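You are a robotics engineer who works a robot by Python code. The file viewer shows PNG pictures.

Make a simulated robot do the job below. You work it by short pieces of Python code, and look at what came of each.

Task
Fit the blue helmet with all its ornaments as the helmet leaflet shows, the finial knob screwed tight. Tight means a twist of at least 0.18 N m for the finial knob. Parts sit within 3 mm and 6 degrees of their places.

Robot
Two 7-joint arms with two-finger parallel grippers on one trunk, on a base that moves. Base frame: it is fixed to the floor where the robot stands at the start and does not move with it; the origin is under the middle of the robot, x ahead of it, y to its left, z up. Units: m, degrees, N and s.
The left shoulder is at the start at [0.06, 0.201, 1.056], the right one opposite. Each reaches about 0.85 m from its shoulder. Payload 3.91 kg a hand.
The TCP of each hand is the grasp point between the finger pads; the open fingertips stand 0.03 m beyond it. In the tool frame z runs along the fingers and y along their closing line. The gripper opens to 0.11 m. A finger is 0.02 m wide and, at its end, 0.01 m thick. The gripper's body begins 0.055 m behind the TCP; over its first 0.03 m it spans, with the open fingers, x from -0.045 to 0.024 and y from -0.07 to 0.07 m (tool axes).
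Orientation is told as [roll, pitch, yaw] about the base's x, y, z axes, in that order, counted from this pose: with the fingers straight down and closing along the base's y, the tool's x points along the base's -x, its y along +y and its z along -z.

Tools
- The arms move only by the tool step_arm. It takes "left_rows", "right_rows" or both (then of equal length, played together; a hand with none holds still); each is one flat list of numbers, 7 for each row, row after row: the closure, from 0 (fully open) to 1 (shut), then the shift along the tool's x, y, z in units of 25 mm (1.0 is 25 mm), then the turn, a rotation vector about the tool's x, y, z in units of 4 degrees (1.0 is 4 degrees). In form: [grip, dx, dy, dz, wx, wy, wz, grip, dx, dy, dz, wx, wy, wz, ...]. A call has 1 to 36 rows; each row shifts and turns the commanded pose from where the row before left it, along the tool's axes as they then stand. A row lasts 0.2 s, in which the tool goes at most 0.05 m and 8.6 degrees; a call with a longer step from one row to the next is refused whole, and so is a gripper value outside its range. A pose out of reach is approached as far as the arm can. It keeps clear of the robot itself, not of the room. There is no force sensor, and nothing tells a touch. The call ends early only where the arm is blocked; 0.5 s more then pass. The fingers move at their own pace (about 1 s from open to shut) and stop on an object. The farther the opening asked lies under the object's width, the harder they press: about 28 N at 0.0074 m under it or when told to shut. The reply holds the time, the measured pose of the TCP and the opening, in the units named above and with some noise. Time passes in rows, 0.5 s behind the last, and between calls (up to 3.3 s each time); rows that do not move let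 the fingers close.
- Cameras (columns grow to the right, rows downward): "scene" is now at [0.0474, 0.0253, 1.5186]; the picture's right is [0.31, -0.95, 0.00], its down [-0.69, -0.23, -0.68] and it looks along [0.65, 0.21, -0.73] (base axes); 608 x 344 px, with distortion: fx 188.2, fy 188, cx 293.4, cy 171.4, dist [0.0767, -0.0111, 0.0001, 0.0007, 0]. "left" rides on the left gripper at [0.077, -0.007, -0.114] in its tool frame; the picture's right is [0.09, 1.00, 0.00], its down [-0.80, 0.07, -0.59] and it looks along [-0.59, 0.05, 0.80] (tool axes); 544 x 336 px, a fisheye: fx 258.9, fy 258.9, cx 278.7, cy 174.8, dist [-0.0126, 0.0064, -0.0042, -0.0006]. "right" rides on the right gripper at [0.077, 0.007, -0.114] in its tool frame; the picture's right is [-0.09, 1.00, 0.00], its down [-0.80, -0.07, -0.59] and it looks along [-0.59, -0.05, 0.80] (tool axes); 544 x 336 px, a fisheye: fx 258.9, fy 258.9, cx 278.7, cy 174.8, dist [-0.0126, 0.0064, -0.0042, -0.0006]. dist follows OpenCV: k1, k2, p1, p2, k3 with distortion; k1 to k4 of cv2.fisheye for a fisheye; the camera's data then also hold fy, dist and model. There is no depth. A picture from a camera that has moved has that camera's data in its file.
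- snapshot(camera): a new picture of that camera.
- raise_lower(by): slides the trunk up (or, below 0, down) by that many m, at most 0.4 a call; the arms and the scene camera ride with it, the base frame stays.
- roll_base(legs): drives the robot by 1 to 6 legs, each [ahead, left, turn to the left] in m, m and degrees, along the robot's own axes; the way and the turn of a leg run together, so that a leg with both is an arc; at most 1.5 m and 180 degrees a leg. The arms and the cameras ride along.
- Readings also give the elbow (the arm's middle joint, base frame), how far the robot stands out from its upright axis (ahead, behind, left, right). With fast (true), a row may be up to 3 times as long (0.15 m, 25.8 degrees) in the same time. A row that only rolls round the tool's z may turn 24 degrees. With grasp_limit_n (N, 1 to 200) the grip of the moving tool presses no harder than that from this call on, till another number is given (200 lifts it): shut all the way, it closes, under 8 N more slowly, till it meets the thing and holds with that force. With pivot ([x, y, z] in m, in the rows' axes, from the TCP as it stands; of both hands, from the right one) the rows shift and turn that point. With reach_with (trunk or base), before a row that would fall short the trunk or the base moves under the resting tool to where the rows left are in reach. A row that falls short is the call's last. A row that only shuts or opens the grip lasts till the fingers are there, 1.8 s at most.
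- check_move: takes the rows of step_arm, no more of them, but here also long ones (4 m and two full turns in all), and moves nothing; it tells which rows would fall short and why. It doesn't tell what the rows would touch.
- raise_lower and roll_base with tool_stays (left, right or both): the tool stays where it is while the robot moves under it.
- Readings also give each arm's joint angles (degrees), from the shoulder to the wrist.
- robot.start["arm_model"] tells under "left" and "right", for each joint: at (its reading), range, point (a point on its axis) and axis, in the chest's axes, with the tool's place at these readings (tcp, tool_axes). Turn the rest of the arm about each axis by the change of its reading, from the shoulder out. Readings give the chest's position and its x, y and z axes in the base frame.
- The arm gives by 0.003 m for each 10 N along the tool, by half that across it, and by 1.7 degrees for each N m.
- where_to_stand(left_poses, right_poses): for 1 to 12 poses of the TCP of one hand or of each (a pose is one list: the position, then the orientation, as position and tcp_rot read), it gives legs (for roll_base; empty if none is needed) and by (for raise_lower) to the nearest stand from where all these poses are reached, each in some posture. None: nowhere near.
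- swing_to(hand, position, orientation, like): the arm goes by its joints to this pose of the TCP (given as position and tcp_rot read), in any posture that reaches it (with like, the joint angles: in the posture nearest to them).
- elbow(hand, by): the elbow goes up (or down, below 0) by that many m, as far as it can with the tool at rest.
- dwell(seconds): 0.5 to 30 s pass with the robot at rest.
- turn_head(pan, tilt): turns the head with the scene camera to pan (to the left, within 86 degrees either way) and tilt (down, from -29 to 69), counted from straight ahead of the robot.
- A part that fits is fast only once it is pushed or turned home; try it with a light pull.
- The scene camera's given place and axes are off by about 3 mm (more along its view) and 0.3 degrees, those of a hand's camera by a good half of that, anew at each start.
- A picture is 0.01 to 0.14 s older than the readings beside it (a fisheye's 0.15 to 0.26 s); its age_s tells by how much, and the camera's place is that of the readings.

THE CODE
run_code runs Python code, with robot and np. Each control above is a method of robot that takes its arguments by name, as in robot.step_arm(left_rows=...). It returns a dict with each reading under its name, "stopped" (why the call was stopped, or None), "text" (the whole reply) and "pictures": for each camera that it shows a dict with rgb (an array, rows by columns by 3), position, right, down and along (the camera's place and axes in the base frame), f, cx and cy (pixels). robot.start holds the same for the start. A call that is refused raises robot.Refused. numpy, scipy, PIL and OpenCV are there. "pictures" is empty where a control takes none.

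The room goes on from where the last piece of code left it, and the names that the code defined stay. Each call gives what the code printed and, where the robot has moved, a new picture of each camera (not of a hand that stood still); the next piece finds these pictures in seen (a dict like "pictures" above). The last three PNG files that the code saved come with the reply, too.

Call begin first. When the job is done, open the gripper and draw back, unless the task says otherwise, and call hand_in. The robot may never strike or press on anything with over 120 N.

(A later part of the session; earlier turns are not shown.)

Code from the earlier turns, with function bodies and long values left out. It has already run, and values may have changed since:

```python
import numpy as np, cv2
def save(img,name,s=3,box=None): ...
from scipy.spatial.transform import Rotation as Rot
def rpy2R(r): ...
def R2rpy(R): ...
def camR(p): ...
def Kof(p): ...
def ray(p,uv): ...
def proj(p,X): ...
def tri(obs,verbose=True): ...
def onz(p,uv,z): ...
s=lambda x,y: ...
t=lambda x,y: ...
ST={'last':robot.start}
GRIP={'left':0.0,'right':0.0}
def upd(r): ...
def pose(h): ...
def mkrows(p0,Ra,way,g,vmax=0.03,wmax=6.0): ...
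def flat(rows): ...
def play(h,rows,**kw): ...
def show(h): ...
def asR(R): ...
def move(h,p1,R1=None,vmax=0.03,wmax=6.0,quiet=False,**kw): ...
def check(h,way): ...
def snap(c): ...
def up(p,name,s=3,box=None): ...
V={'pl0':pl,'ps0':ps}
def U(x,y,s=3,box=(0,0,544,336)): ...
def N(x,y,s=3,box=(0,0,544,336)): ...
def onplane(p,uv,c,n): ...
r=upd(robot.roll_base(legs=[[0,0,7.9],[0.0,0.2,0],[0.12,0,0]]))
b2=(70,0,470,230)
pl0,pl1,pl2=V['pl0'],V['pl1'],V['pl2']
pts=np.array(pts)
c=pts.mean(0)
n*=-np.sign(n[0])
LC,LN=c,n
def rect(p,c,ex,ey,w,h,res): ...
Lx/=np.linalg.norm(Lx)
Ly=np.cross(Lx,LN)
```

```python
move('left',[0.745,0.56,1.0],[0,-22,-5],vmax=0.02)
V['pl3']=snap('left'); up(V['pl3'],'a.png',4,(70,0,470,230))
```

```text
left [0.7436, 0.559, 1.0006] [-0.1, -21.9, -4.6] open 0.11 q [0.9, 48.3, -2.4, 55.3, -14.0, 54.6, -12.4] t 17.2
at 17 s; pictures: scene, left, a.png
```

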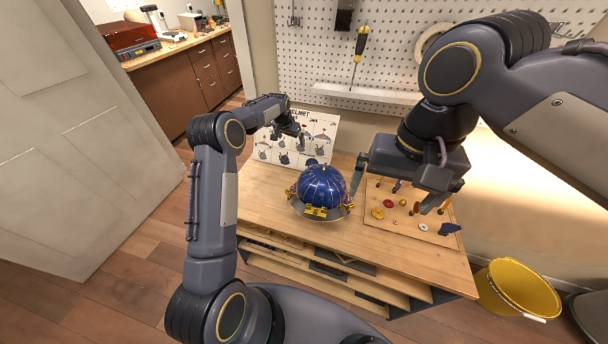

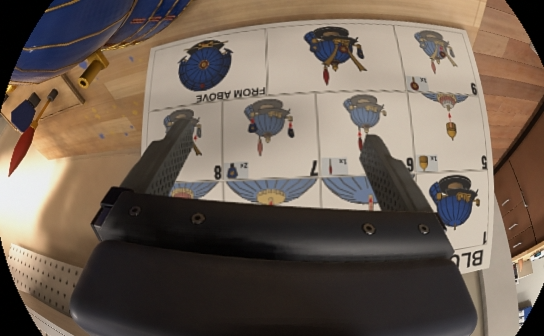

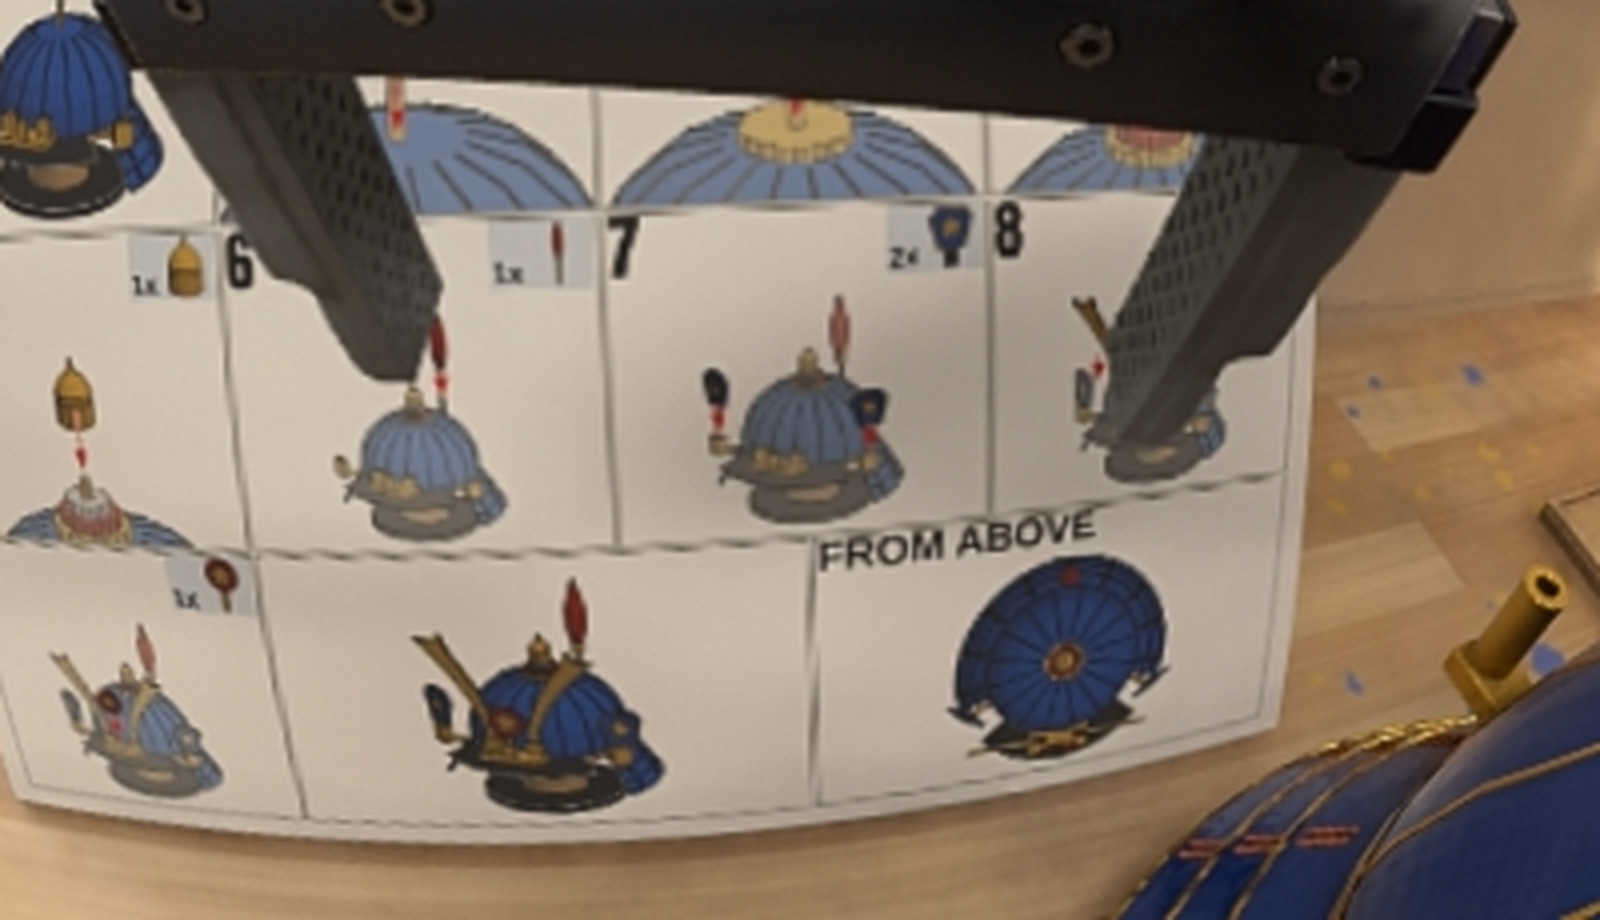

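```python
pl3=V['pl3']
pts=[tri([(pl2,U(*a,4,b2)),(pl3,U(*b,4,b2))]) for a,b in [((933,640),(574,610)),((1171,580),(812,538)),((248,768),(18,798)),((597,545),(254,550)),((1021,232),(602,208)),((992,574),(618,545)),((1370,262),(988,192)),((1370,725),(1065,660)),((588,822),(305,818)),((1118,852),(815,803)),((1533,812),(1277,728)),((575,245),(184,270))]]
pts=np.array(pts);c=pts.mean(0);n=np.linalg.svd(pts-c)[2][2];n*=-np.sign(n[0]);print(c,n,(pts-c)@n)
LC,LN=c,n
Lx=np.cross([0,0,1],LN);Lx/=np.linalg.norm(Lx);Ly=np.cross(Lx,LN)
p,R=pose('left');print('tip clearance',(p+R[:,2]*0.03-LC)@LN,'cam',(pl3['position']-LC)@LN)
save(rect(pl3,LC,Lx,Ly,0.4,0.24,0.00025),'a.png',1)
```

```text
[0.7911 0.6047 0.8519] [[0.1, 1.4], [-0.3, -1.3]]
[0.815  0.5419 0.8591] [[0.1, 0.4], [-0.1, -0.4]]
[0.7251 0.7884 0.7931] [[-0.0, 0.7], [-0.1, -0.6]]
[0.7887 0.6921 0.867 ] [[0.1, 1.4], [-0.2, -1.3]]
[0.8542 0.5992 0.9375] [[0.2, 1.3], [-0.3, -1.3]]
[0.802  0.593  0.8678] [[0.1, 1.1], [-0.2, -1.0]]
[0.8729 0.4949 0.9345] [[0.2, 1.6], [-0.4, -1.6]]
[0.8012 0.4619 0.8151] [[0.0, 0.1], [-0.0, -0.1]]
[0.7422 0.6841 0.8008] [[0.0, 0.2], [-0.0, -0.2]]
[0.7667 0.5379 0.7912] [[0.0, 0.3], [-0.1, -0.3]]
[0.7884 0.3749 0.7774] [[-0.1, -0.3], [0.1, 0.3]]
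[0.8213 0.7059 0.9351] [[0.2, 1.7], [-0.4, -1.6]]
[0.79740698 0.58991711 0.85254328] [-0.82669821 -0.16364827  0.53832082] [ 0.00243439 -0.0031688  -0.0047615  -0.001754   -0.00269056  0.00389912
 -0.00272211 -0.00236105  0.00233761  0.00088422  0.00218026  0.00572243]
tip clearance 0.10519772922173813 cam 0.2645708728713027
at 17 s; pictures: a.png
```

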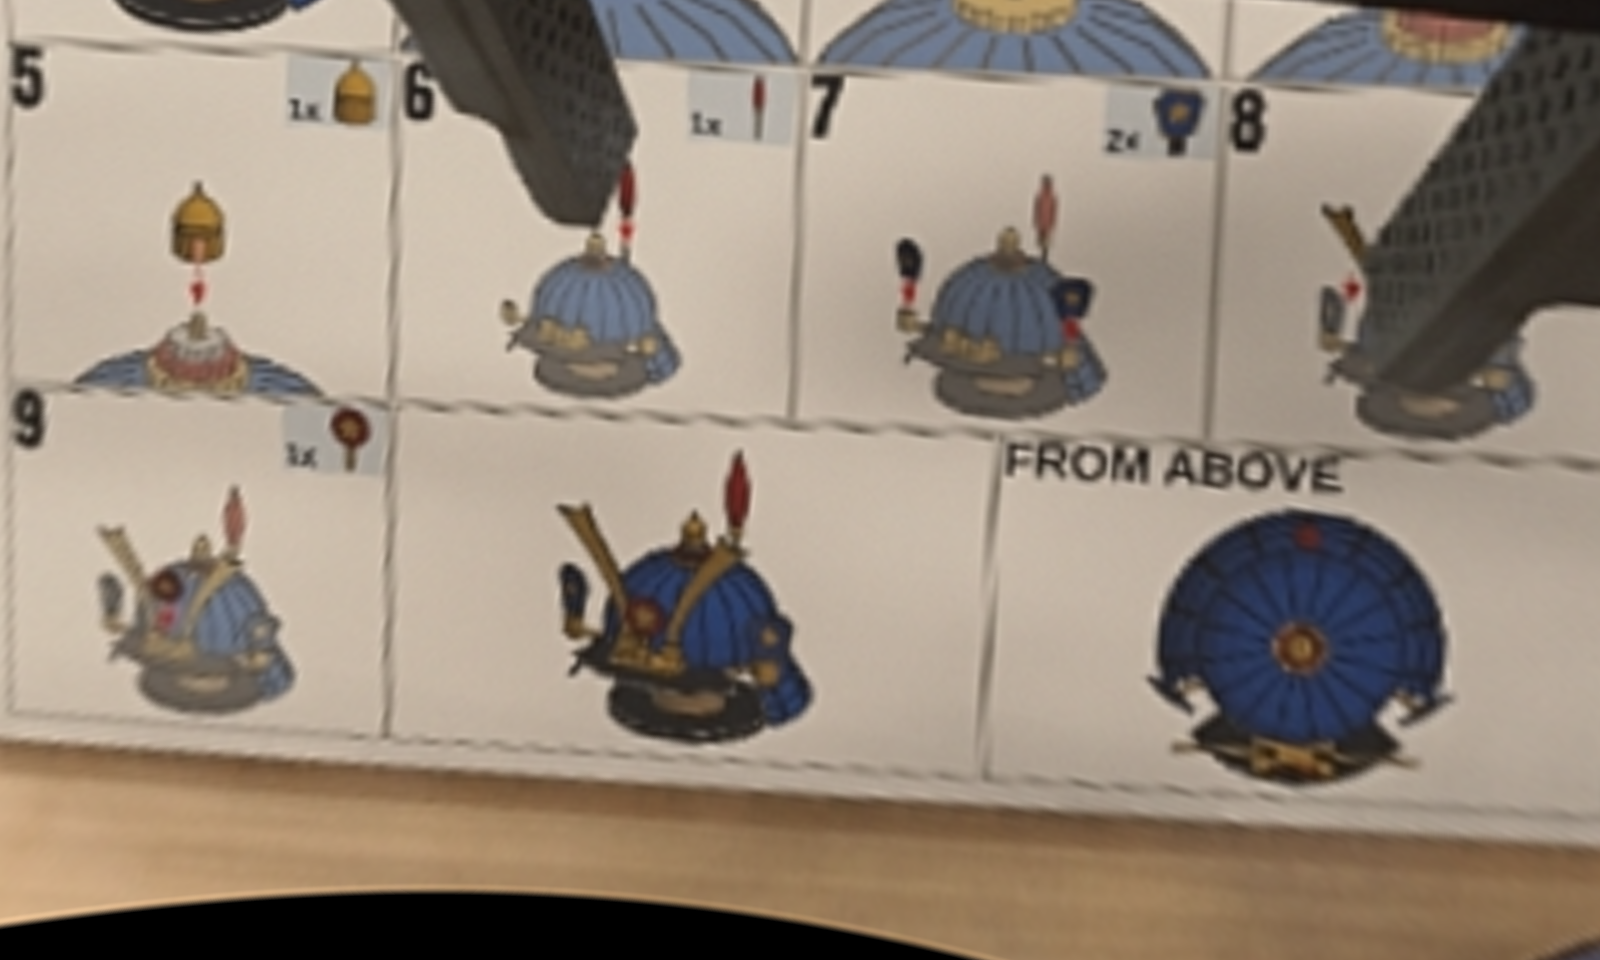

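```python
def avg(c,n=4):
    ps=[snap(c) for i in range(n)]
    p=dict(ps[-1]); p['rgb']=np.mean([q['rgb'].astype(float) for q in ps],0).round().astype(np.uint8)
    for k in('position','right','down','along'): p[k]=np.mean([q[k] for q in ps],0)
    p['all']=ps
    return p
move('left',[0.74,0.61,0.98],[0,-35,10],vmax=0.02)
move('left',[0.762,0.61,0.925],[0,-38,10],vmax=0.015)
p,R=pose('left');print('tip clearance',(p+R[:,2]*0.03-LC)@LN)
V['pl4']=a=avg('left',6)
print([q['position'] for q in a['all']],[q['along'] for q in a['all']],[q['age_s'] for q in a['all']])
print(np.abs(a['all'][0]['rgb'].astype(float)-a['all'][1]['rgb']).mean())
save(rect(a,LC+0.03*Ly+0.05*Lx,Lx,Ly,0.26,0.14,0.00016),'a.png',1)
```

```text
left [0.7419, 0.6115, 0.9801] [0.6, -35.3, 9.7] open 0.11 q [1.4, 44.1, -9.5, 69.5, -15.4, 29.2, 0.5] t 18.4
left [0.7606, 0.6081, 0.9232] [-0.4, -37.9, 10.1] open 0.11 q [3.4, 51.2, -9.3, 68.3, -15.0, 20.5, 0.8] t 19.6
tip clearance 0.03722167492828126
[array([0.6331, 0.579 , 0.9655]), array([0.6331, 0.579 , 0.9655]), array([0.6331, 0.579 , 0.9655]), array([0.6331, 0.579 , 0.9655]), array([0.6331, 0.579 , 0.9655]), array([0.6331, 0.579 , 0.9655])] [array([ 0.9384,  0.2151, -0.2702]), array([ 0.9384,  0.2151, -0.2702]), array([ 0.9384,  0.2151, -0.2702]), array([ 0.9384,  0.2151, -0.2702]), array([ 0.9384,  0.2151, -0.2702]), array([ 0.9384,  0.2151, -0.2702])] [0.166, 0.166, 0.166, 0.166, 0.166, 0.166]
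0.7876254668534081
at 20 s; pictures: scene, left, a.png
```

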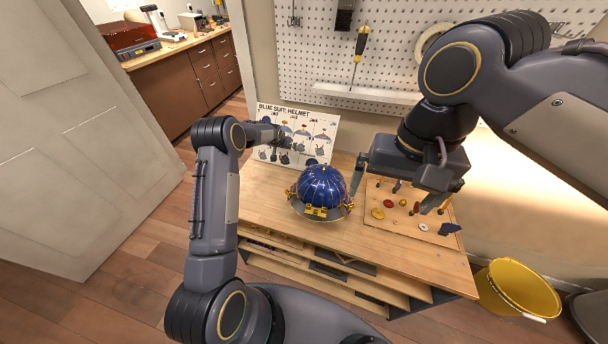

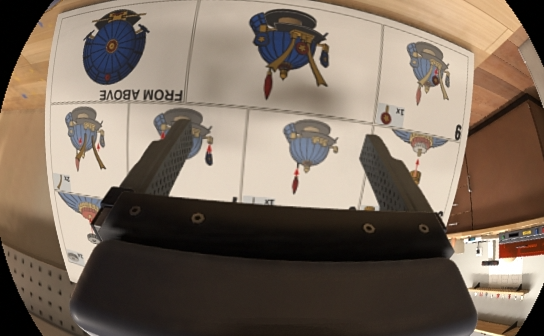

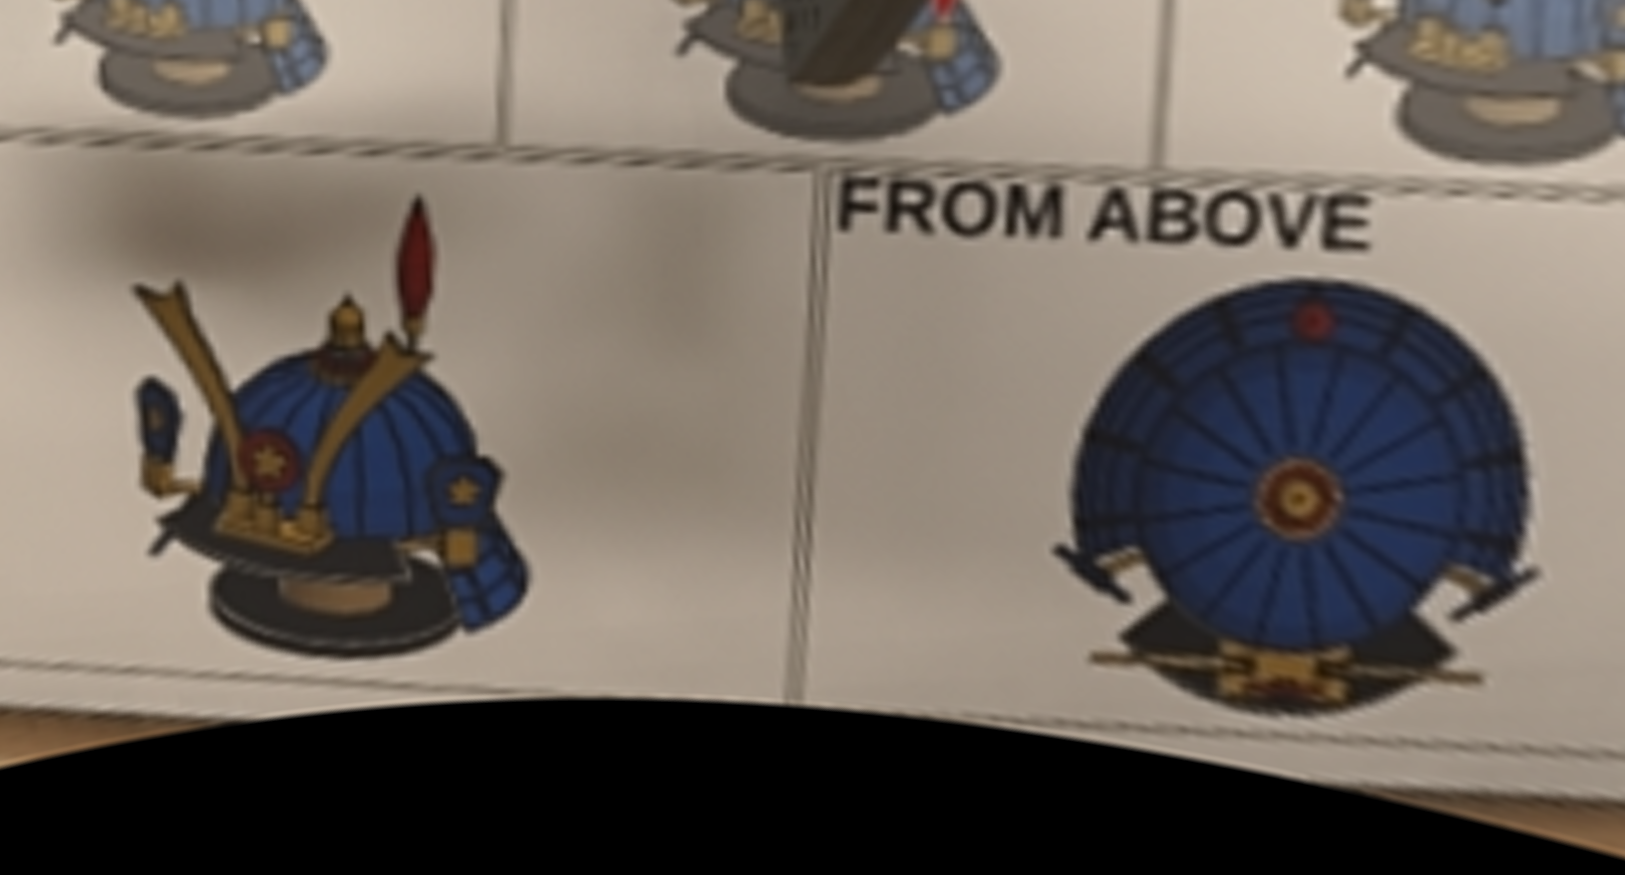

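```python
move('left',[0.70,0.62,1.0],[0,-30,8],vmax=0.02)
move('left',[0.55,0.62,1.15],[0,-10,8])
for i in range(6):
    upd(robot.dwell(seconds=0.5)); show('left'); a=snap('left'); print('   ',a['position'],a['along'],ST['last']['left_position'],ST['last']['chest position'])
```

```text
left [0.7015, 0.622, 1.002] [-0.1, -30.1, 7.9] open 0.11 q [4.1, 37.9, -6.7, 72.6, -14.5, 37.3, -4.6] t 21.0
left [0.5497, 0.6192, 1.1482] [-0.1, -9.9, 8.0] open 0.11 q [-2.0, 17.4, -8.2, 72.3, -16.5, 78.6, -5.7] t 23.1
left [0.5497, 0.6192, 1.1481] [-0.1, -9.9, 8.0] open 0.11 q [-1.9, 17.4, -8.2, 72.2, -16.5, 78.6, -5.7] t 23.6
    [0.4553 0.5989 1.2479] [ 0.7088  0.1484 -0.6896] [0.5497, 0.6192, 1.1481] [0.0936, 0.2136, 1.0554]
left [0.5497, 0.6192, 1.1481] [-0.1, -9.9, 8.0] open 0.11 q [-1.9, 17.4, -8.2, 72.3, -16.5, 78.5, -5.7] t 24.1
    [0.4553 0.5989 1.2479] [ 0.7088  0.1484 -0.6896] [0.5497, 0.6192, 1.1481] [0.0936, 0.2136, 1.0554]
left [0.5497, 0.6192, 1.1481] [-0.1, -9.9, 8.0] open 0.11 q [-1.9, 17.4, -8.2, 72.3, -16.5, 78.5, -5.7] t 24.6
    [0.4553 0.5989 1.2479] [ 0.7089  0.1484 -0.6895] [0.5497, 0.6192, 1.1481] [0.0936, 0.2136, 1.0554]
left [0.5497, 0.6192, 1.1481] [-0.1, -9.9, 8.0] open 0.11 q [-1.9, 17.4, -8.2, 72.3, -16.5, 78.5, -5.7] t 25.1
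    [0.4553 0.5989 1.2479] [ 0.7089  0.1484 -0.6895] [0.5497, 0.6192, 1.1481] [0.0936, 0.2136, 1.0554]
left [0.5497, 0.6192, 1.1481] [-0.1, -9.9, 8.0] open 0.11 q [-1.9, 17.4, -8.2, 72.3, -16.5, 78.5, -5.7] t 25.7
    [0.4553 0.5989 1.2479] [ 0.7089  0.1484 -0.6895] [0.5497, 0.6192, 1.1481] [0.0936, 0.2136, 1.0554]
left [0.5497, 0.6192, 1.1481] [-0.1, -9.9, 8.0] open 0.11 q [-1.9, 17.4, -8.2, 72.3, -16.5, 78.5, -5.7] t 26.2
    [0.4553 0.5989 1.2479] [ 0.7089  0.1484 -0.6895] [0.5497, 0.6192, 1.1481] [0.0936, 0.2136, 1.0554]
at 26 s; pictures: scene, left
```

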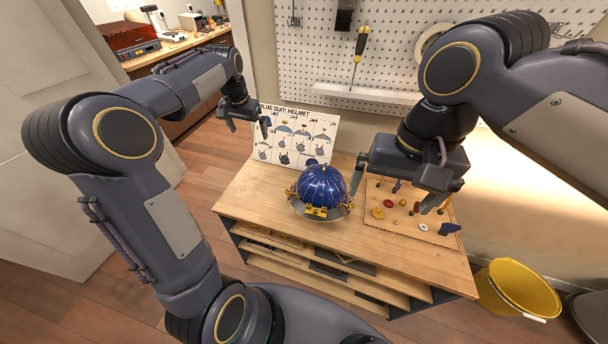

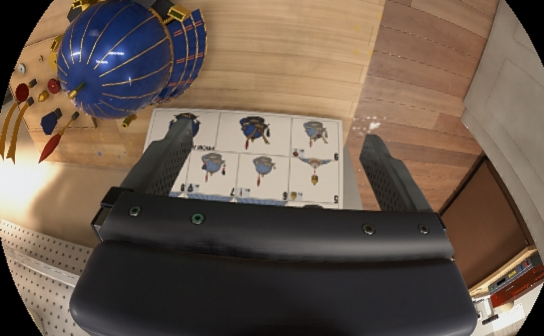

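```python
p0,Ra=pose('left')
cum=np.zeros(3)
def rel(h,p0,Ra):
    p,R=pose(h); return np.round(Ra.T@(p-p0)*1000,2),np.round(np.degrees(Rot.from_matrix(Ra.T@R).as_rotvec()),2)
for d in [(0,0,0),(1,0,0),(1,0,0),(-2,0,0),(0,1,0),(0,-1,0),(0,0,2),(0,0,-2),(20,0,0),(-20,0,0),(0,25,0),(0,-25,0),(0,0,25),(0,0,-25),(0,0,0)]:
    cum+=d
    upd(robot.step_arm(left_rows=[0,d[0]/25,d[1]/25,d[2]/25,0,0,0]))
    a=rel('left',p0,Ra)
    upd(robot.dwell(seconds=0.5))
    print(cum,a,rel('left',p0,Ra),ST['last']['chest position'])
```

```text
[0. 0. 0.] (array([0., 0., 0.]), array([0., 0., 0.])) (array([0., 0., 0.]), array([0., 0., 0.])) [0.0936, 0.2136, 1.0554]
[1. 0. 0.] (array([ 0.82, -0.78, -0.65]), array([0., 0., 0.])) (array([ 0.67, -0.7 , -0.83]), array([0., 0., 0.])) [0.0936, 0.2136, 1.0554]
[2. 0. 0.] (array([ 2.41,  0.05, -0.83]), array([0., 0., 0.])) (array([ 2.39,  0.05, -0.93]), array([0., 0., 0.])) [0.0935, 0.2136, 1.0554]
[0. 0. 0.] (array([ 1.32, -0.31, -0.33]), array([0., 0., 0.])) (array([ 1.43, -0.3 , -0.25]), array([0., 0., 0.])) [0.0936, 0.2136, 1.0554]
[0. 1. 0.] (array([ 0.06,  1.34, -0.93]), array([0., 0., 0.])) (array([ 0.14,  1.45, -0.94]), array([0., 0., 0.])) [0.0936, 0.2136, 1.0554]
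[0. 0. 0.] (array([ 0.15,  1.36, -0.94]), array([0., 0., 0.])) (array([ 1.47,  0.56, -2.29]), array([0., 0., 0.])) [0.0935, 0.2136, 1.0554]
[0. 0. 2.] (array([1.19, 1.05, 1.21]), array([0., 0., 0.])) (array([1.19, 1.05, 1.21]), array([0., 0., 0.])) [0.0936, 0.2136, 1.0554]
[0. 0. 0.] (array([ 1.02,  0.48, -1.4 ]), array([0., 0., 0.])) (array([ 1.04,  0.48, -1.3 ]), array([0., 0., 0.])) [0.0936, 0.2136, 1.0554]
[20.  0.  0.] (array([19.95, -0.36, -0.54]), array([-0. , -0.1,  0. ])) (array([19.85, -0.37, -0.52]), array([0., 0., 0.])) [0.0936, 0.2149, 1.0558]
[0. 0. 0.] (array([0.24, 0.33, 0.47]), array([-0. ,  0.1, -0. ])) (array([0.52, 0.26, 0.82]), array([0., 0., 0.])) [0.0937, 0.2149, 1.0558]
[ 0. 25.  0.] (array([-0.71, 25.97, -0.53]), array([ 0.1,  0. , -0. ])) (array([-0.58, 26.09, -0.86]), array([0., 0., 0.])) [0.0937, 0.215, 1.0558]
[0. 0. 0.] (array([ 0.12,  1.35, -1.14]), array([-0.1, -0. , -0. ])) (array([ 0.16,  1.45, -0.84]), array([0., 0., 0.])) [0.0937, 0.2149, 1.0558]
[ 0.  0. 25.] (array([-0.67,  1.81, 23.46]), array([0., 0., 0.])) (array([-0.29,  1.96, 23.39]), array([0., 0., 0.])) [0.0937, 0.2149, 1.0558]
[0. 0. 0.] (array([-1.  ,  1.62, -2.06]), array([-0. , -0.1,  0. ])) (array([-1.06,  1.81, -1.65]), array([0., 0., 0.])) [0.0937, 0.2149, 1.0558]
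[0. 0. 0.] (array([-1.06,  1.81, -1.65]), array([0., 0., 0.])) (array([-1.06,  1.81, -1.65]), array([0., 0., 0.])) [0.0937, 0.2149, 1.0558]
at 41 s; pictures: scene
```

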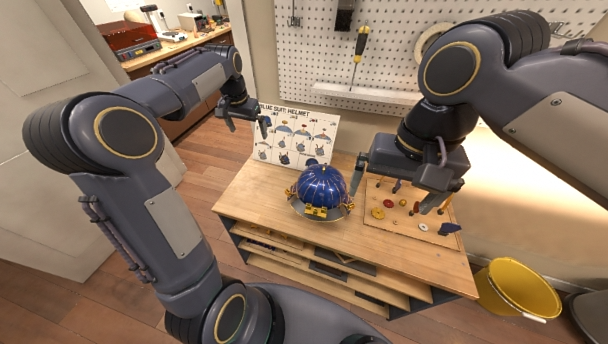

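```python
CMD={'left':[p0+Ra@np.array([0.2,0.7,-0.7])/1000,Ra.copy()],'right':list(pose('right'))}
LOG=[]
def resid(h):
    p,R=pose(h);pc,Rc=CMD[h]
    return (p-pc)*1000,np.degrees(Rot.from_matrix(R@Rc.T).as_rotvec())
def show(h):
    r=ST['last'];e,w=resid(h)
    print(h,'cmd',np.round(CMD[h][0],4),np.round(R2rpy(CMD[h][1]),1),'err',np.round(e,1),np.round(w,2),'open',r[h+'_opening'],'q',np.round(r[h+'_joint angles']).astype(int).tolist(),'t',r['clock'])
def applyrows(h,rows):
    p,R=CMD[h]
    for r in rows:
        p=p+R@np.array(r[1:4])*0.025; R=R@Rot.from_rotvec(np.radians(np.array(r[4:7])*4)).as_matrix()
    CMD[h]=[p,R]
def play(h,rows,**kw):
    r=None
    for i in range(0,len(rows),36):
        r=upd(robot.step_arm(**{h+'_rows':flat(rows[i:i+36])},**kw))
        applyrows(h,rows[i:i+36])
        if r['stopped']:
            print('STOPPED',r['stopped']);CMD[h]=list(pose(h));raise RuntimeError('stopped')
    e,w=resid(h);LOG.append((h,CMD[h][0].copy(),CMD[h][1].copy(),e,w))
    return r
def move(h,p1=None,R1=None,vmax=0.03,wmax=6.0,quiet=False,**kw):
    p,R=CMD[h]
    R1=R if R1 is None else asR(R1)
    p1=p if p1 is None else p1
    r=play(h,mkrows(p,R,[(p1,R1)],GRIP[h],vmax,wmax),**kw)
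    if not quiet: show(h)
    return r
def check(h,way):
    p,R=CMD[h]
    rows=mkrows(p,R,[(a,asR(b)) for a,b in way],GRIP[h],0.05,8.5)
    if len(rows)>36: rows=mkrows(p,R,[(a,asR(b)) for a,b in way],GRIP[h],0.15,25)
    r=robot.check_move(**{h+'_rows':flat(rows)}); print(r['text']); return r
def snap(c):
    r=robot.snapshot(camera=c); upd(r); p=dict(r['pictures'][c])
    if c!='scene':
        p['meas']=pose(c); p['cmd']=(CMD[c][0].copy(),CMD[c][1].copy()); p['open']=ST['last'][c+'_opening']
    p['cam']=c
    return p
def look(h,name,n=3):
    upd(robot.dwell(seconds=0.5)); p=avg(h,n); del p['all']; V[name]=p; return p
move('right',[0.55,-0.02,1.15],[0,-5,8])
look('right','r0')
move('right',[0.66,0.0,1.05],[0,-5,8])
look('right','r1')
up(V['r0'],'a.png',4,(70,0,470,230));up(V['r1'],'b.png',4,(70,0,470,230))
```

```text
right cmd [ 0.55 -0.02  1.15] [-0. -5.  8.] err [-0.9  1.4 -0.5] [ 0.2   0.03 -0.18] open 0.1101 q [-6, 5, -4, 89, -20, 82, 4] t 44.0
right cmd [ 0.66 -0.    1.05] [-0. -5.  8.] err [ 1.   0.6 -1. ] [ 0.17  0.23 -0.18] open 0.1101 q [-2, 27, -5, 78, -18, 69, 2] t 46.0
at 46 s; pictures: scene, right, a.png, b.png
```

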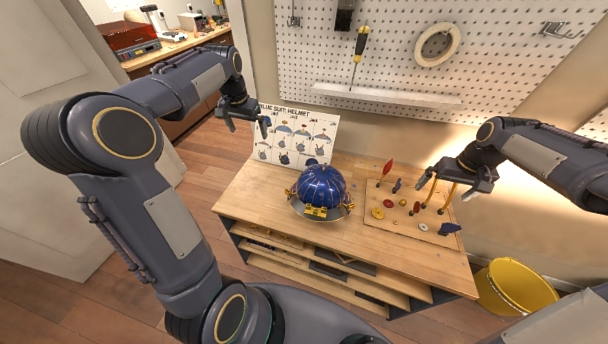

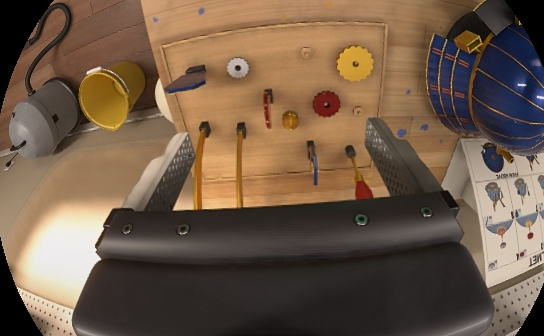

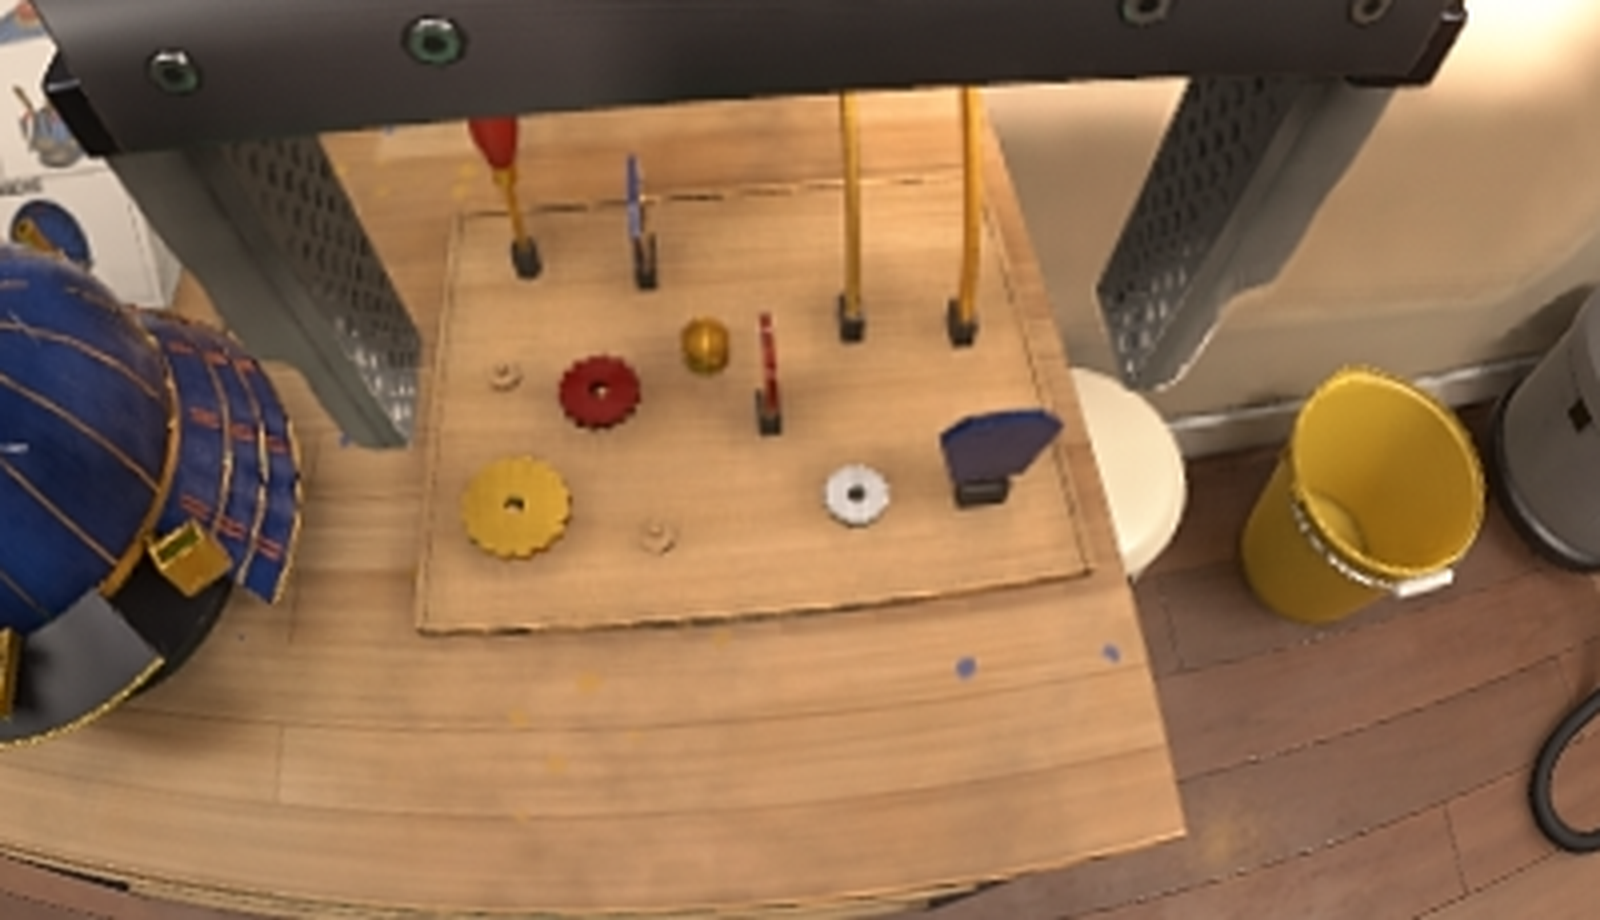

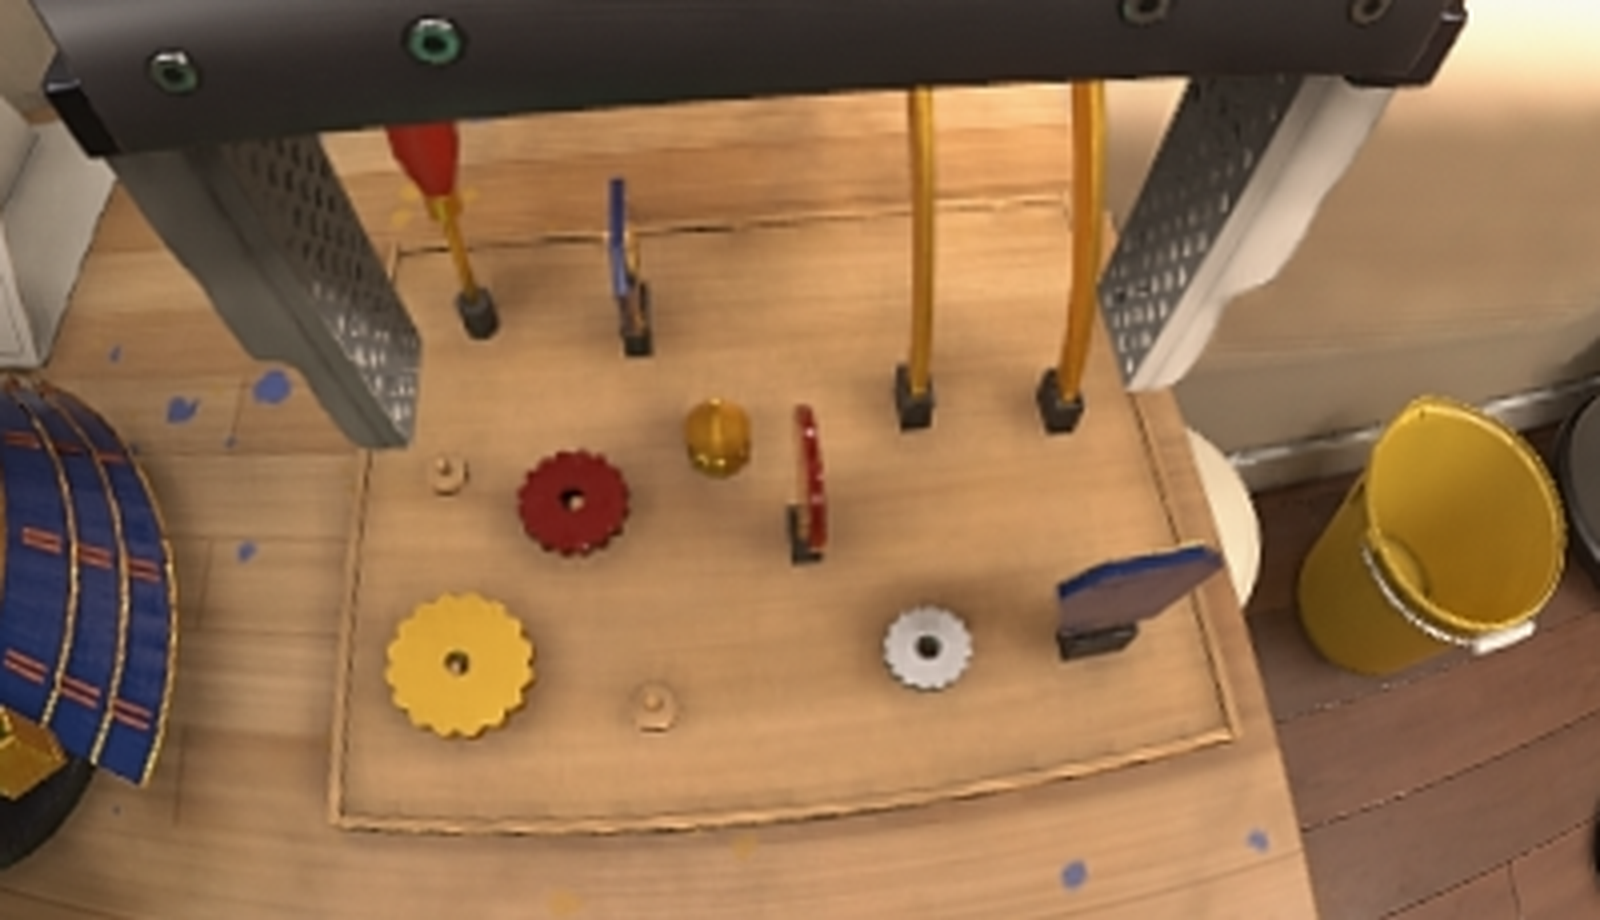

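```python
move('right',[0.60,0.0,1.05],[0,-30,8]); look('right','r2')
move('right',[0.62,-0.1,1.05],[0,-25,45]); look('right','r3')
V['s1']=avg('scene',3)
up(V['r2'],'a.png',4,(70,0,470,230));up(V['r3'],'b.png',4,(70,0,470,230));save(V['s1']['rgb'],'c.png',7,(270,140,480,260))
```

```text
right cmd [ 0.6  -0.    1.05] [ -0. -30.   8.] err [ 0.1 -0.2 -0.8] [ 0.04  0.31 -0.15] open 0.1101 q [-4, 6, -7, 112, -28, 33, 11] t 47.9
right cmd [ 0.62 -0.1   1.05] [  0. -25.  45.] err [-1.9  0.2 -0.7] [-0.13 -0.13  0.22] open 0.1101 q [21, 14, -4, 91, 6, 56, -68] t 50.2
at 51 s; pictures: scene, right, a.png, b.png, c.png
```

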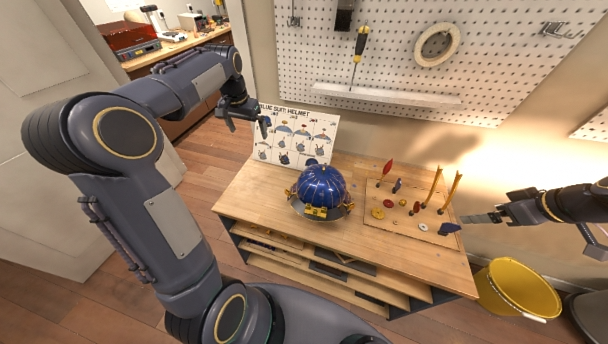

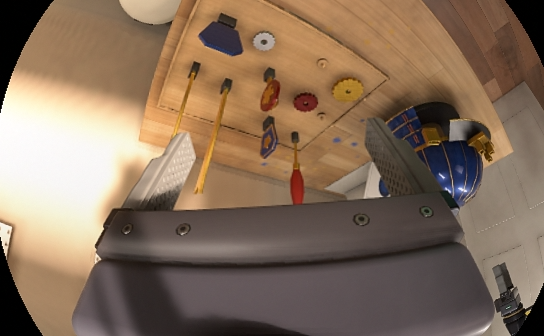

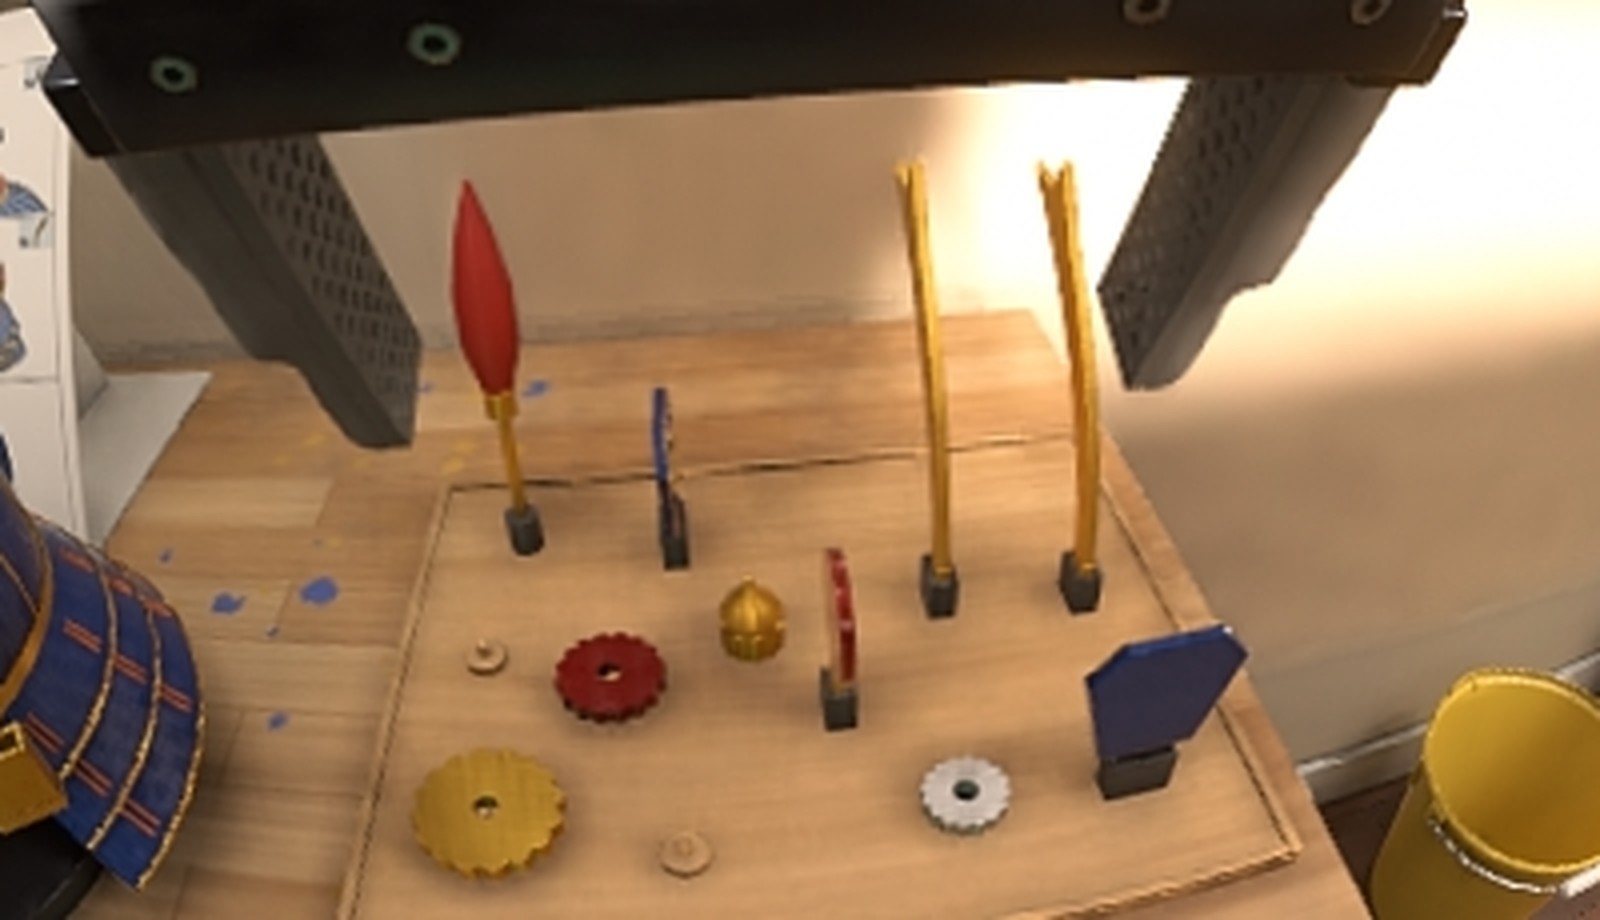

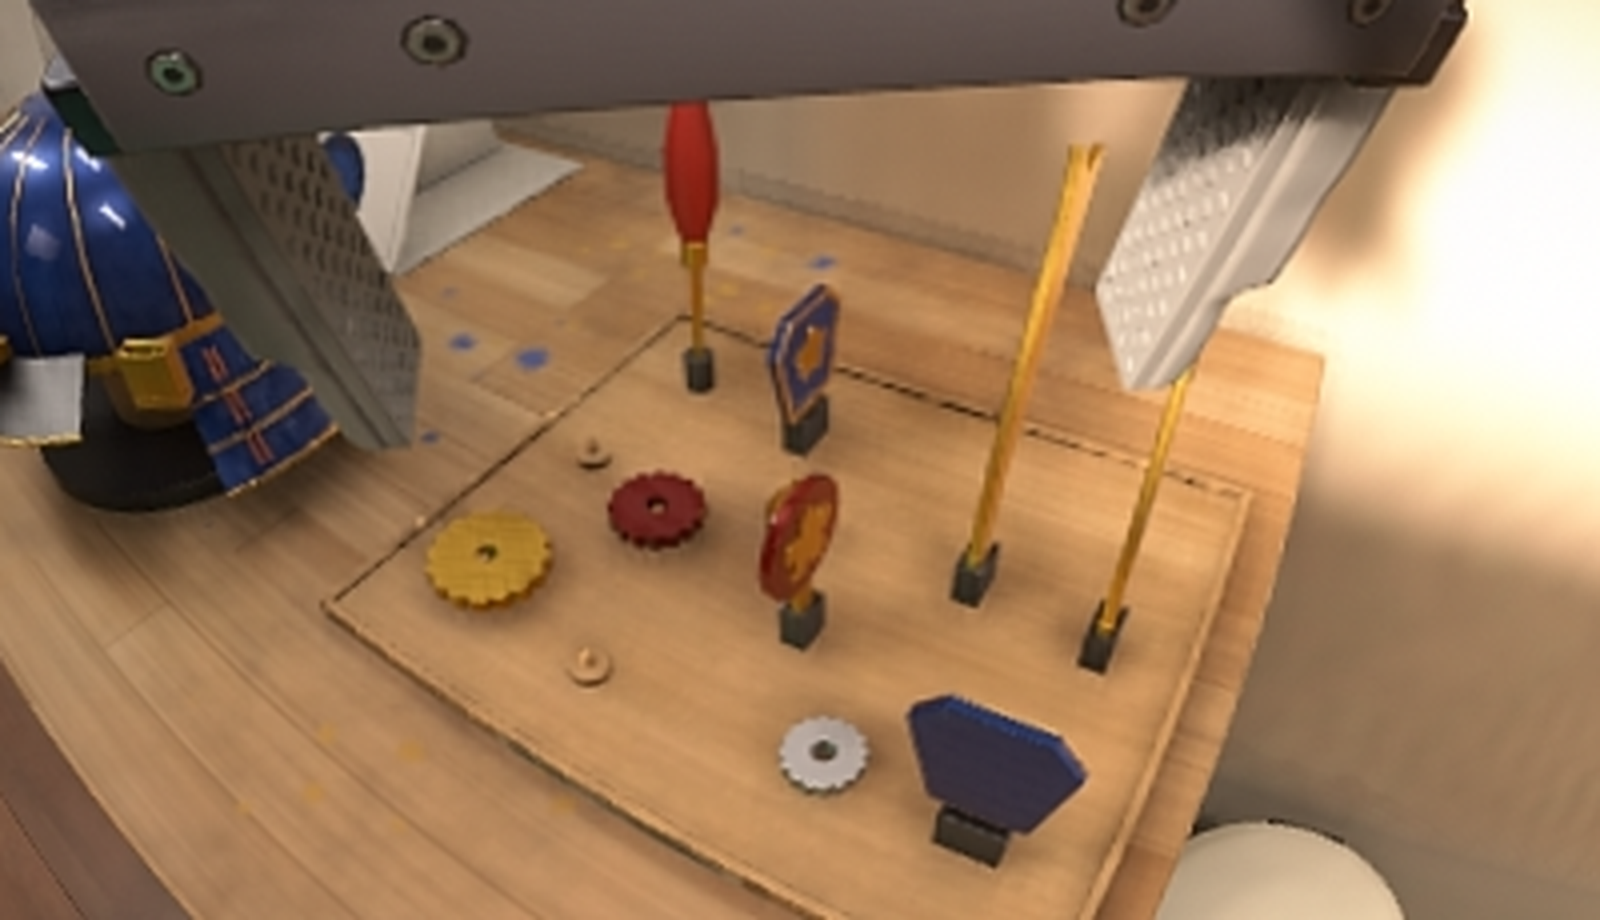

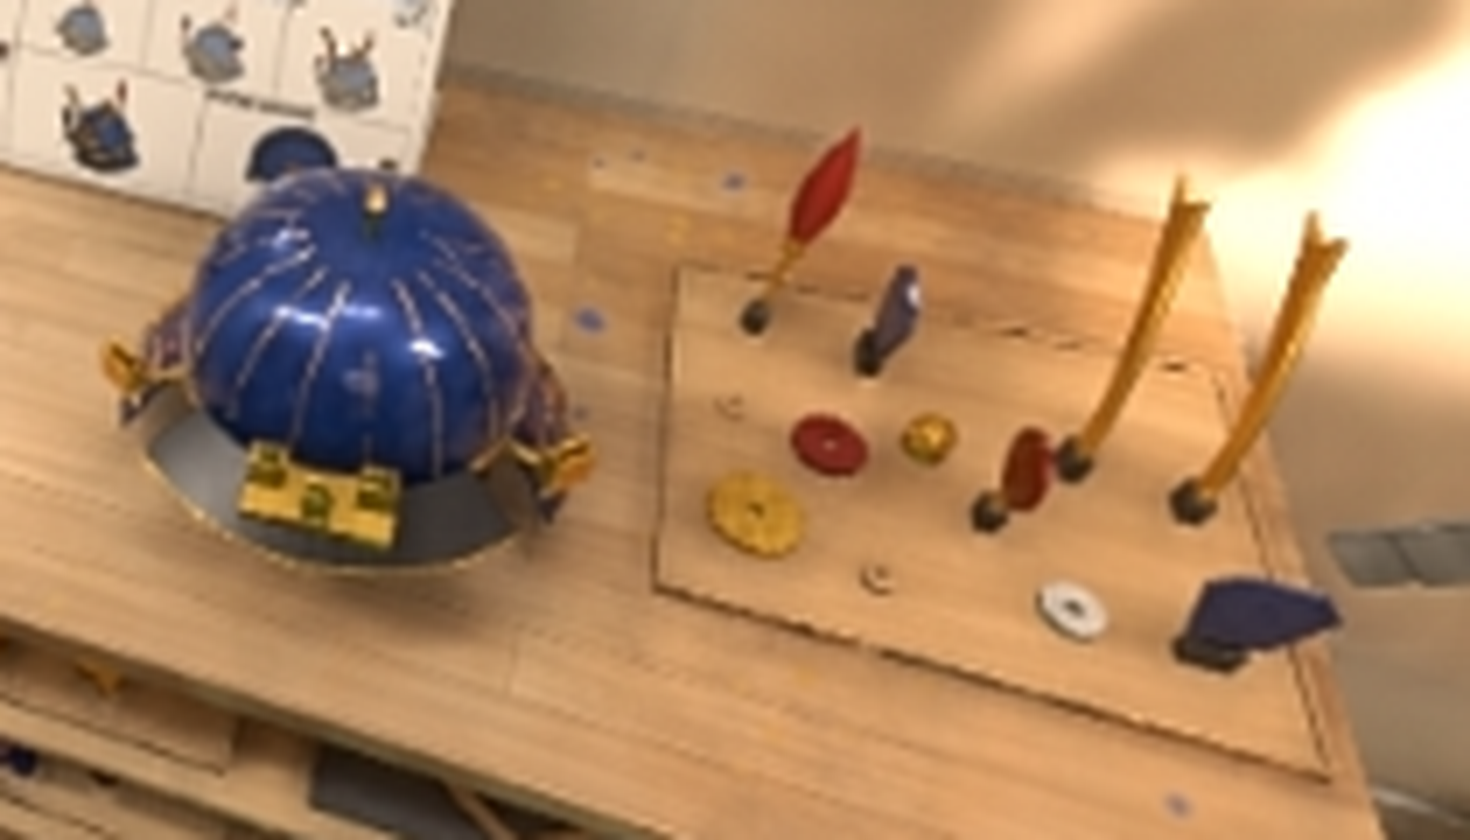

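```python
def T(**k): return tri([(V[n],U(*uv,4,b2)) for n,uv in k.items()])
F={}
F['gold']=dict(r0=(515,504),r1=(456,662),r2=(486,805),r3=(487,552))
F['red']=dict(r0=(598,389),r1=(571,499),r2=(610,671),r3=(657,505))
F['silver']=dict(r0=(857,493),r1=(928,646),r2=(966,790),r3=(824,750))
F['peg1']=dict(r0=(503,368),r1=(443,466),r2=(484,647),r3=(590,443))
F['peg2']=dict(r0=(657,529),r1=(653,697),r2=(683,842),r3=(588,656))
F['knobtip']=dict(r0=(703,319),r1=(716,402),r2=(749,578))
F['plumecollar']=dict(r0=(503,175),r1=(441,203),r2=(500,400),r3=(693,250))
F['plumeholder']=dict(r0=(522,245),r1=(475,296),r2=(522,513),r3=(698,353))
F['horn1h']=dict(r0=(852,308),r1=(917,385),r2=(940,570),r3=(978,558))
F['horn2h']=dict(r0=(966,312),r1=(1067,392),r2=(1083,566),r3=(1107,622))
F['horn1top']=dict(r2=(918,162),r3=(1073,146))
F['wing1top']=dict(r0=(632,157),r1=(617,182),r2=(660,390),r3=(822,287))
F['wing2tip']=dict(r0=(1062,425),r1=(1218,560),r2=(1247,655),r3=(1085,775))
F['trayFL']=dict(r0=(418,630),r1=(333,824),r3=(323,605))
F['trayFR']=dict(r0=(1092,573),r1=(1238,738),r2=(1297,852))
F['trayBL']=dict(r0=(462,212),r1=(398,246),r2=(448,486),r3=(684,315))
F['spot1']=dict(r1=(272,387),r2=(320,591),r3=(532,358))
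F['spot2']=dict(r1=(181,409),r2=(227,603),r3=(462,342))
X={}
for k,v in F.items():
    print(k,end=' ');X[k]=T(**v)
sb=(270,140,480,260)
print('plumetip');tri([(V['r2'],U(467,181,4,b2)),(V['s1'],N(858,127,7,sb))])
print('horn tips');tri([(V['r2'],U(918,162,4,b2)),(V['s1'],N(1181,175,7,sb))]);tri([(V['r2'],U(899,166,4,b2)),(V['s1'],N(1208,203,7,sb))]);tri([(V['r2'],U(1068,162,4,b2)),(V['s1'],N(1313,212,7,sb))])
```

```text
gold [0.6716 0.1132 0.8037] [[0.4, -0.1], [-0.5, -0.7], [0.3, 0.9], [-0.4, -0.2]]
red [0.7426 0.0811 0.8013] [[0.2, -0.1], [-0.4, -0.6], [0.4, 0.5], [-0.4, -0.1]]
silver [ 0.6909 -0.0532  0.7969] [[0.4, -0.1], [-0.1, -0.8], [0.2, 0.9], [-0.6, -0.3]]
peg1 [0.7517 0.1353 0.8013] [[0.5, -0.3], [-0.2, -0.8], [0.1, 1.1], [-0.5, -0.2]]
peg2 [0.6667 0.0429 0.7982] [[0.5, 0.0], [0.1, -1.4], [-0.1, 0.7], [-0.9, 0.1]]
knobtip [0.7795 0.0277 0.8185] [[0.1, 0.5], [-0.1, -0.4], [0.0, -0.2]]
plumecollar [0.8293 0.1361 0.8714] [[0.0, 0.4], [-0.3, -0.5], [0.3, 0.3], [0.1, -0.3]]
plumeholder [0.8307 0.1378 0.8089] [[0.1, -0.4], [0.2, -0.8], [0.3, 1.1], [-0.7, -0.1]]
horn1h [ 0.7958 -0.0502  0.8083] [[0.3, -0.1], [0.1, -0.7], [0.1, 0.6], [-0.5, -0.0]]
horn2h [ 0.7929 -0.1112  0.8102] [[0.6, -0.4], [0.0, -0.4], [-0.1, 0.9], [-0.6, -0.3]]
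horn1top [ 0.8543 -0.0406  0.9661] [[0.0, 0.2], [0.0, -0.2]]
wing1top [0.8454 0.069  0.8684] [[0.2, -0.3], [-0.2, -0.5], [0.4, 0.8], [-0.4, -0.2]]
wing2tip [ 0.698  -0.1435  0.8542] [[0.5, -0.1], [-0.3, -1.3], [1.0, 1.8], [-0.8, -1.2]]
trayFL [0.6049 0.1544 0.79  ] [[0.3, 0.0], [-0.3, -0.6], [-0.4, 0.2]]
trayFR [ 0.6524 -0.1722  0.786 ] [[-0.2, 0.2], [0.3, -0.2], [-0.1, -0.0]]
trayBL [0.8738 0.1924 0.7874] [[0.8, -0.2], [-0.1, -1.0], [-0.3, 0.9], [-0.5, -0.0]]
spot1 [0.7935 0.2378 0.7802] [[-0.1, -0.5], [0.4, 0.7], [-0.3, -0.2]]
spot2 [0.7758 0.2836 0.7806] [[0.0, -0.6], [0.3, 0.6], [-0.3, -0.2]]
plumetip
[0.8413 0.1349 0.9705] [[-1.2, 2.0], [-0.8, 0.6]]
horn tips
[ 0.9223 -0.0459  0.9394] [[0.2, -0.1], [0.1, -0.0]]
[ 0.8603 -0.0379  0.9663] [[-2.7, 2.7], [-2.0, 0.6]]
[ 0.9264 -0.1152  0.9355] [[1.5, -0.9], [1.2, -0.1]]
at 51 s; pictures: none, as the robot has not moved
```

```python
move('right',[0.76,-0.22,1.04],[0,-25,90]); look('right','r4')
move('right',[0.70,-0.05,1.03],[0,5,20]); look('right','r5')
move('right',[0.62,0.06,1.0],[0,-10,8]); 
move('right',[0.64,0.06,0.92],[0,-20,8]); look('right','r6')
move('right',[0.64,0.06,1.04],[0,-15,-10]); 
move('right',[0.74,0.13,1.06],[0,-15,-75]); look('right','r7')
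up(V['r4'],'a.png',4,b2);up(V['r6'],'b.png',4,b2);up(V['r7'],'c.png',4,b2)
```

```text
right cmd [ 0.76 -0.22  1.04] [  0. -25.  90.] err [-23.7  16.8   0.8] [ 0.09 -0.1  -7.14] open 0.1101 q [31, 62, 1, 4, 6, 111, -104] t 52.7
right cmd [ 0.7  -0.05  1.03] [ 0.  5. 20.] err [-0.3 26.4  0.6] [-0.1  -0.03 -7.69] open 0.1101 q [-5, 42, -20, 58, -8, 83, -13] t 56.2
right cmd [0.62 0.06 1.  ] [  0. -10.   8.] err [13.7 36.6 -0.6] [ 0.08  0.21 -7.28] open 0.1101 q [-27, 31, -26, 93, -11, 51, 18] t 58.3
right cmd [0.64 0.06 0.92] [  0. -20.   8.] err [13.8 35.1 -0.3] [ 0.2  -0.09 -7.23] open 0.1101 q [-25, 38, -28, 101, -14, 25, 21] t 59.4
right cmd [0.64 0.06 1.04] [  0. -15. -10.] err [11.1 34.6 -0.4] [ 0. -0. -7.] open 0.1101 q [-36, 32, -35, 88, -12, 54, 36] t 61.7
right cmd [0.74 0.13 1.06] [  0. -15. -75.] err [23.1 20.4  1. ] [ 0.02 -0.09 -7.47] open 0.1101 q [-24, 66, -43, 26, 4, 97, 94] t 64.5
at 65 s; pictures: scene, right, a.png, b.png, c.png
```

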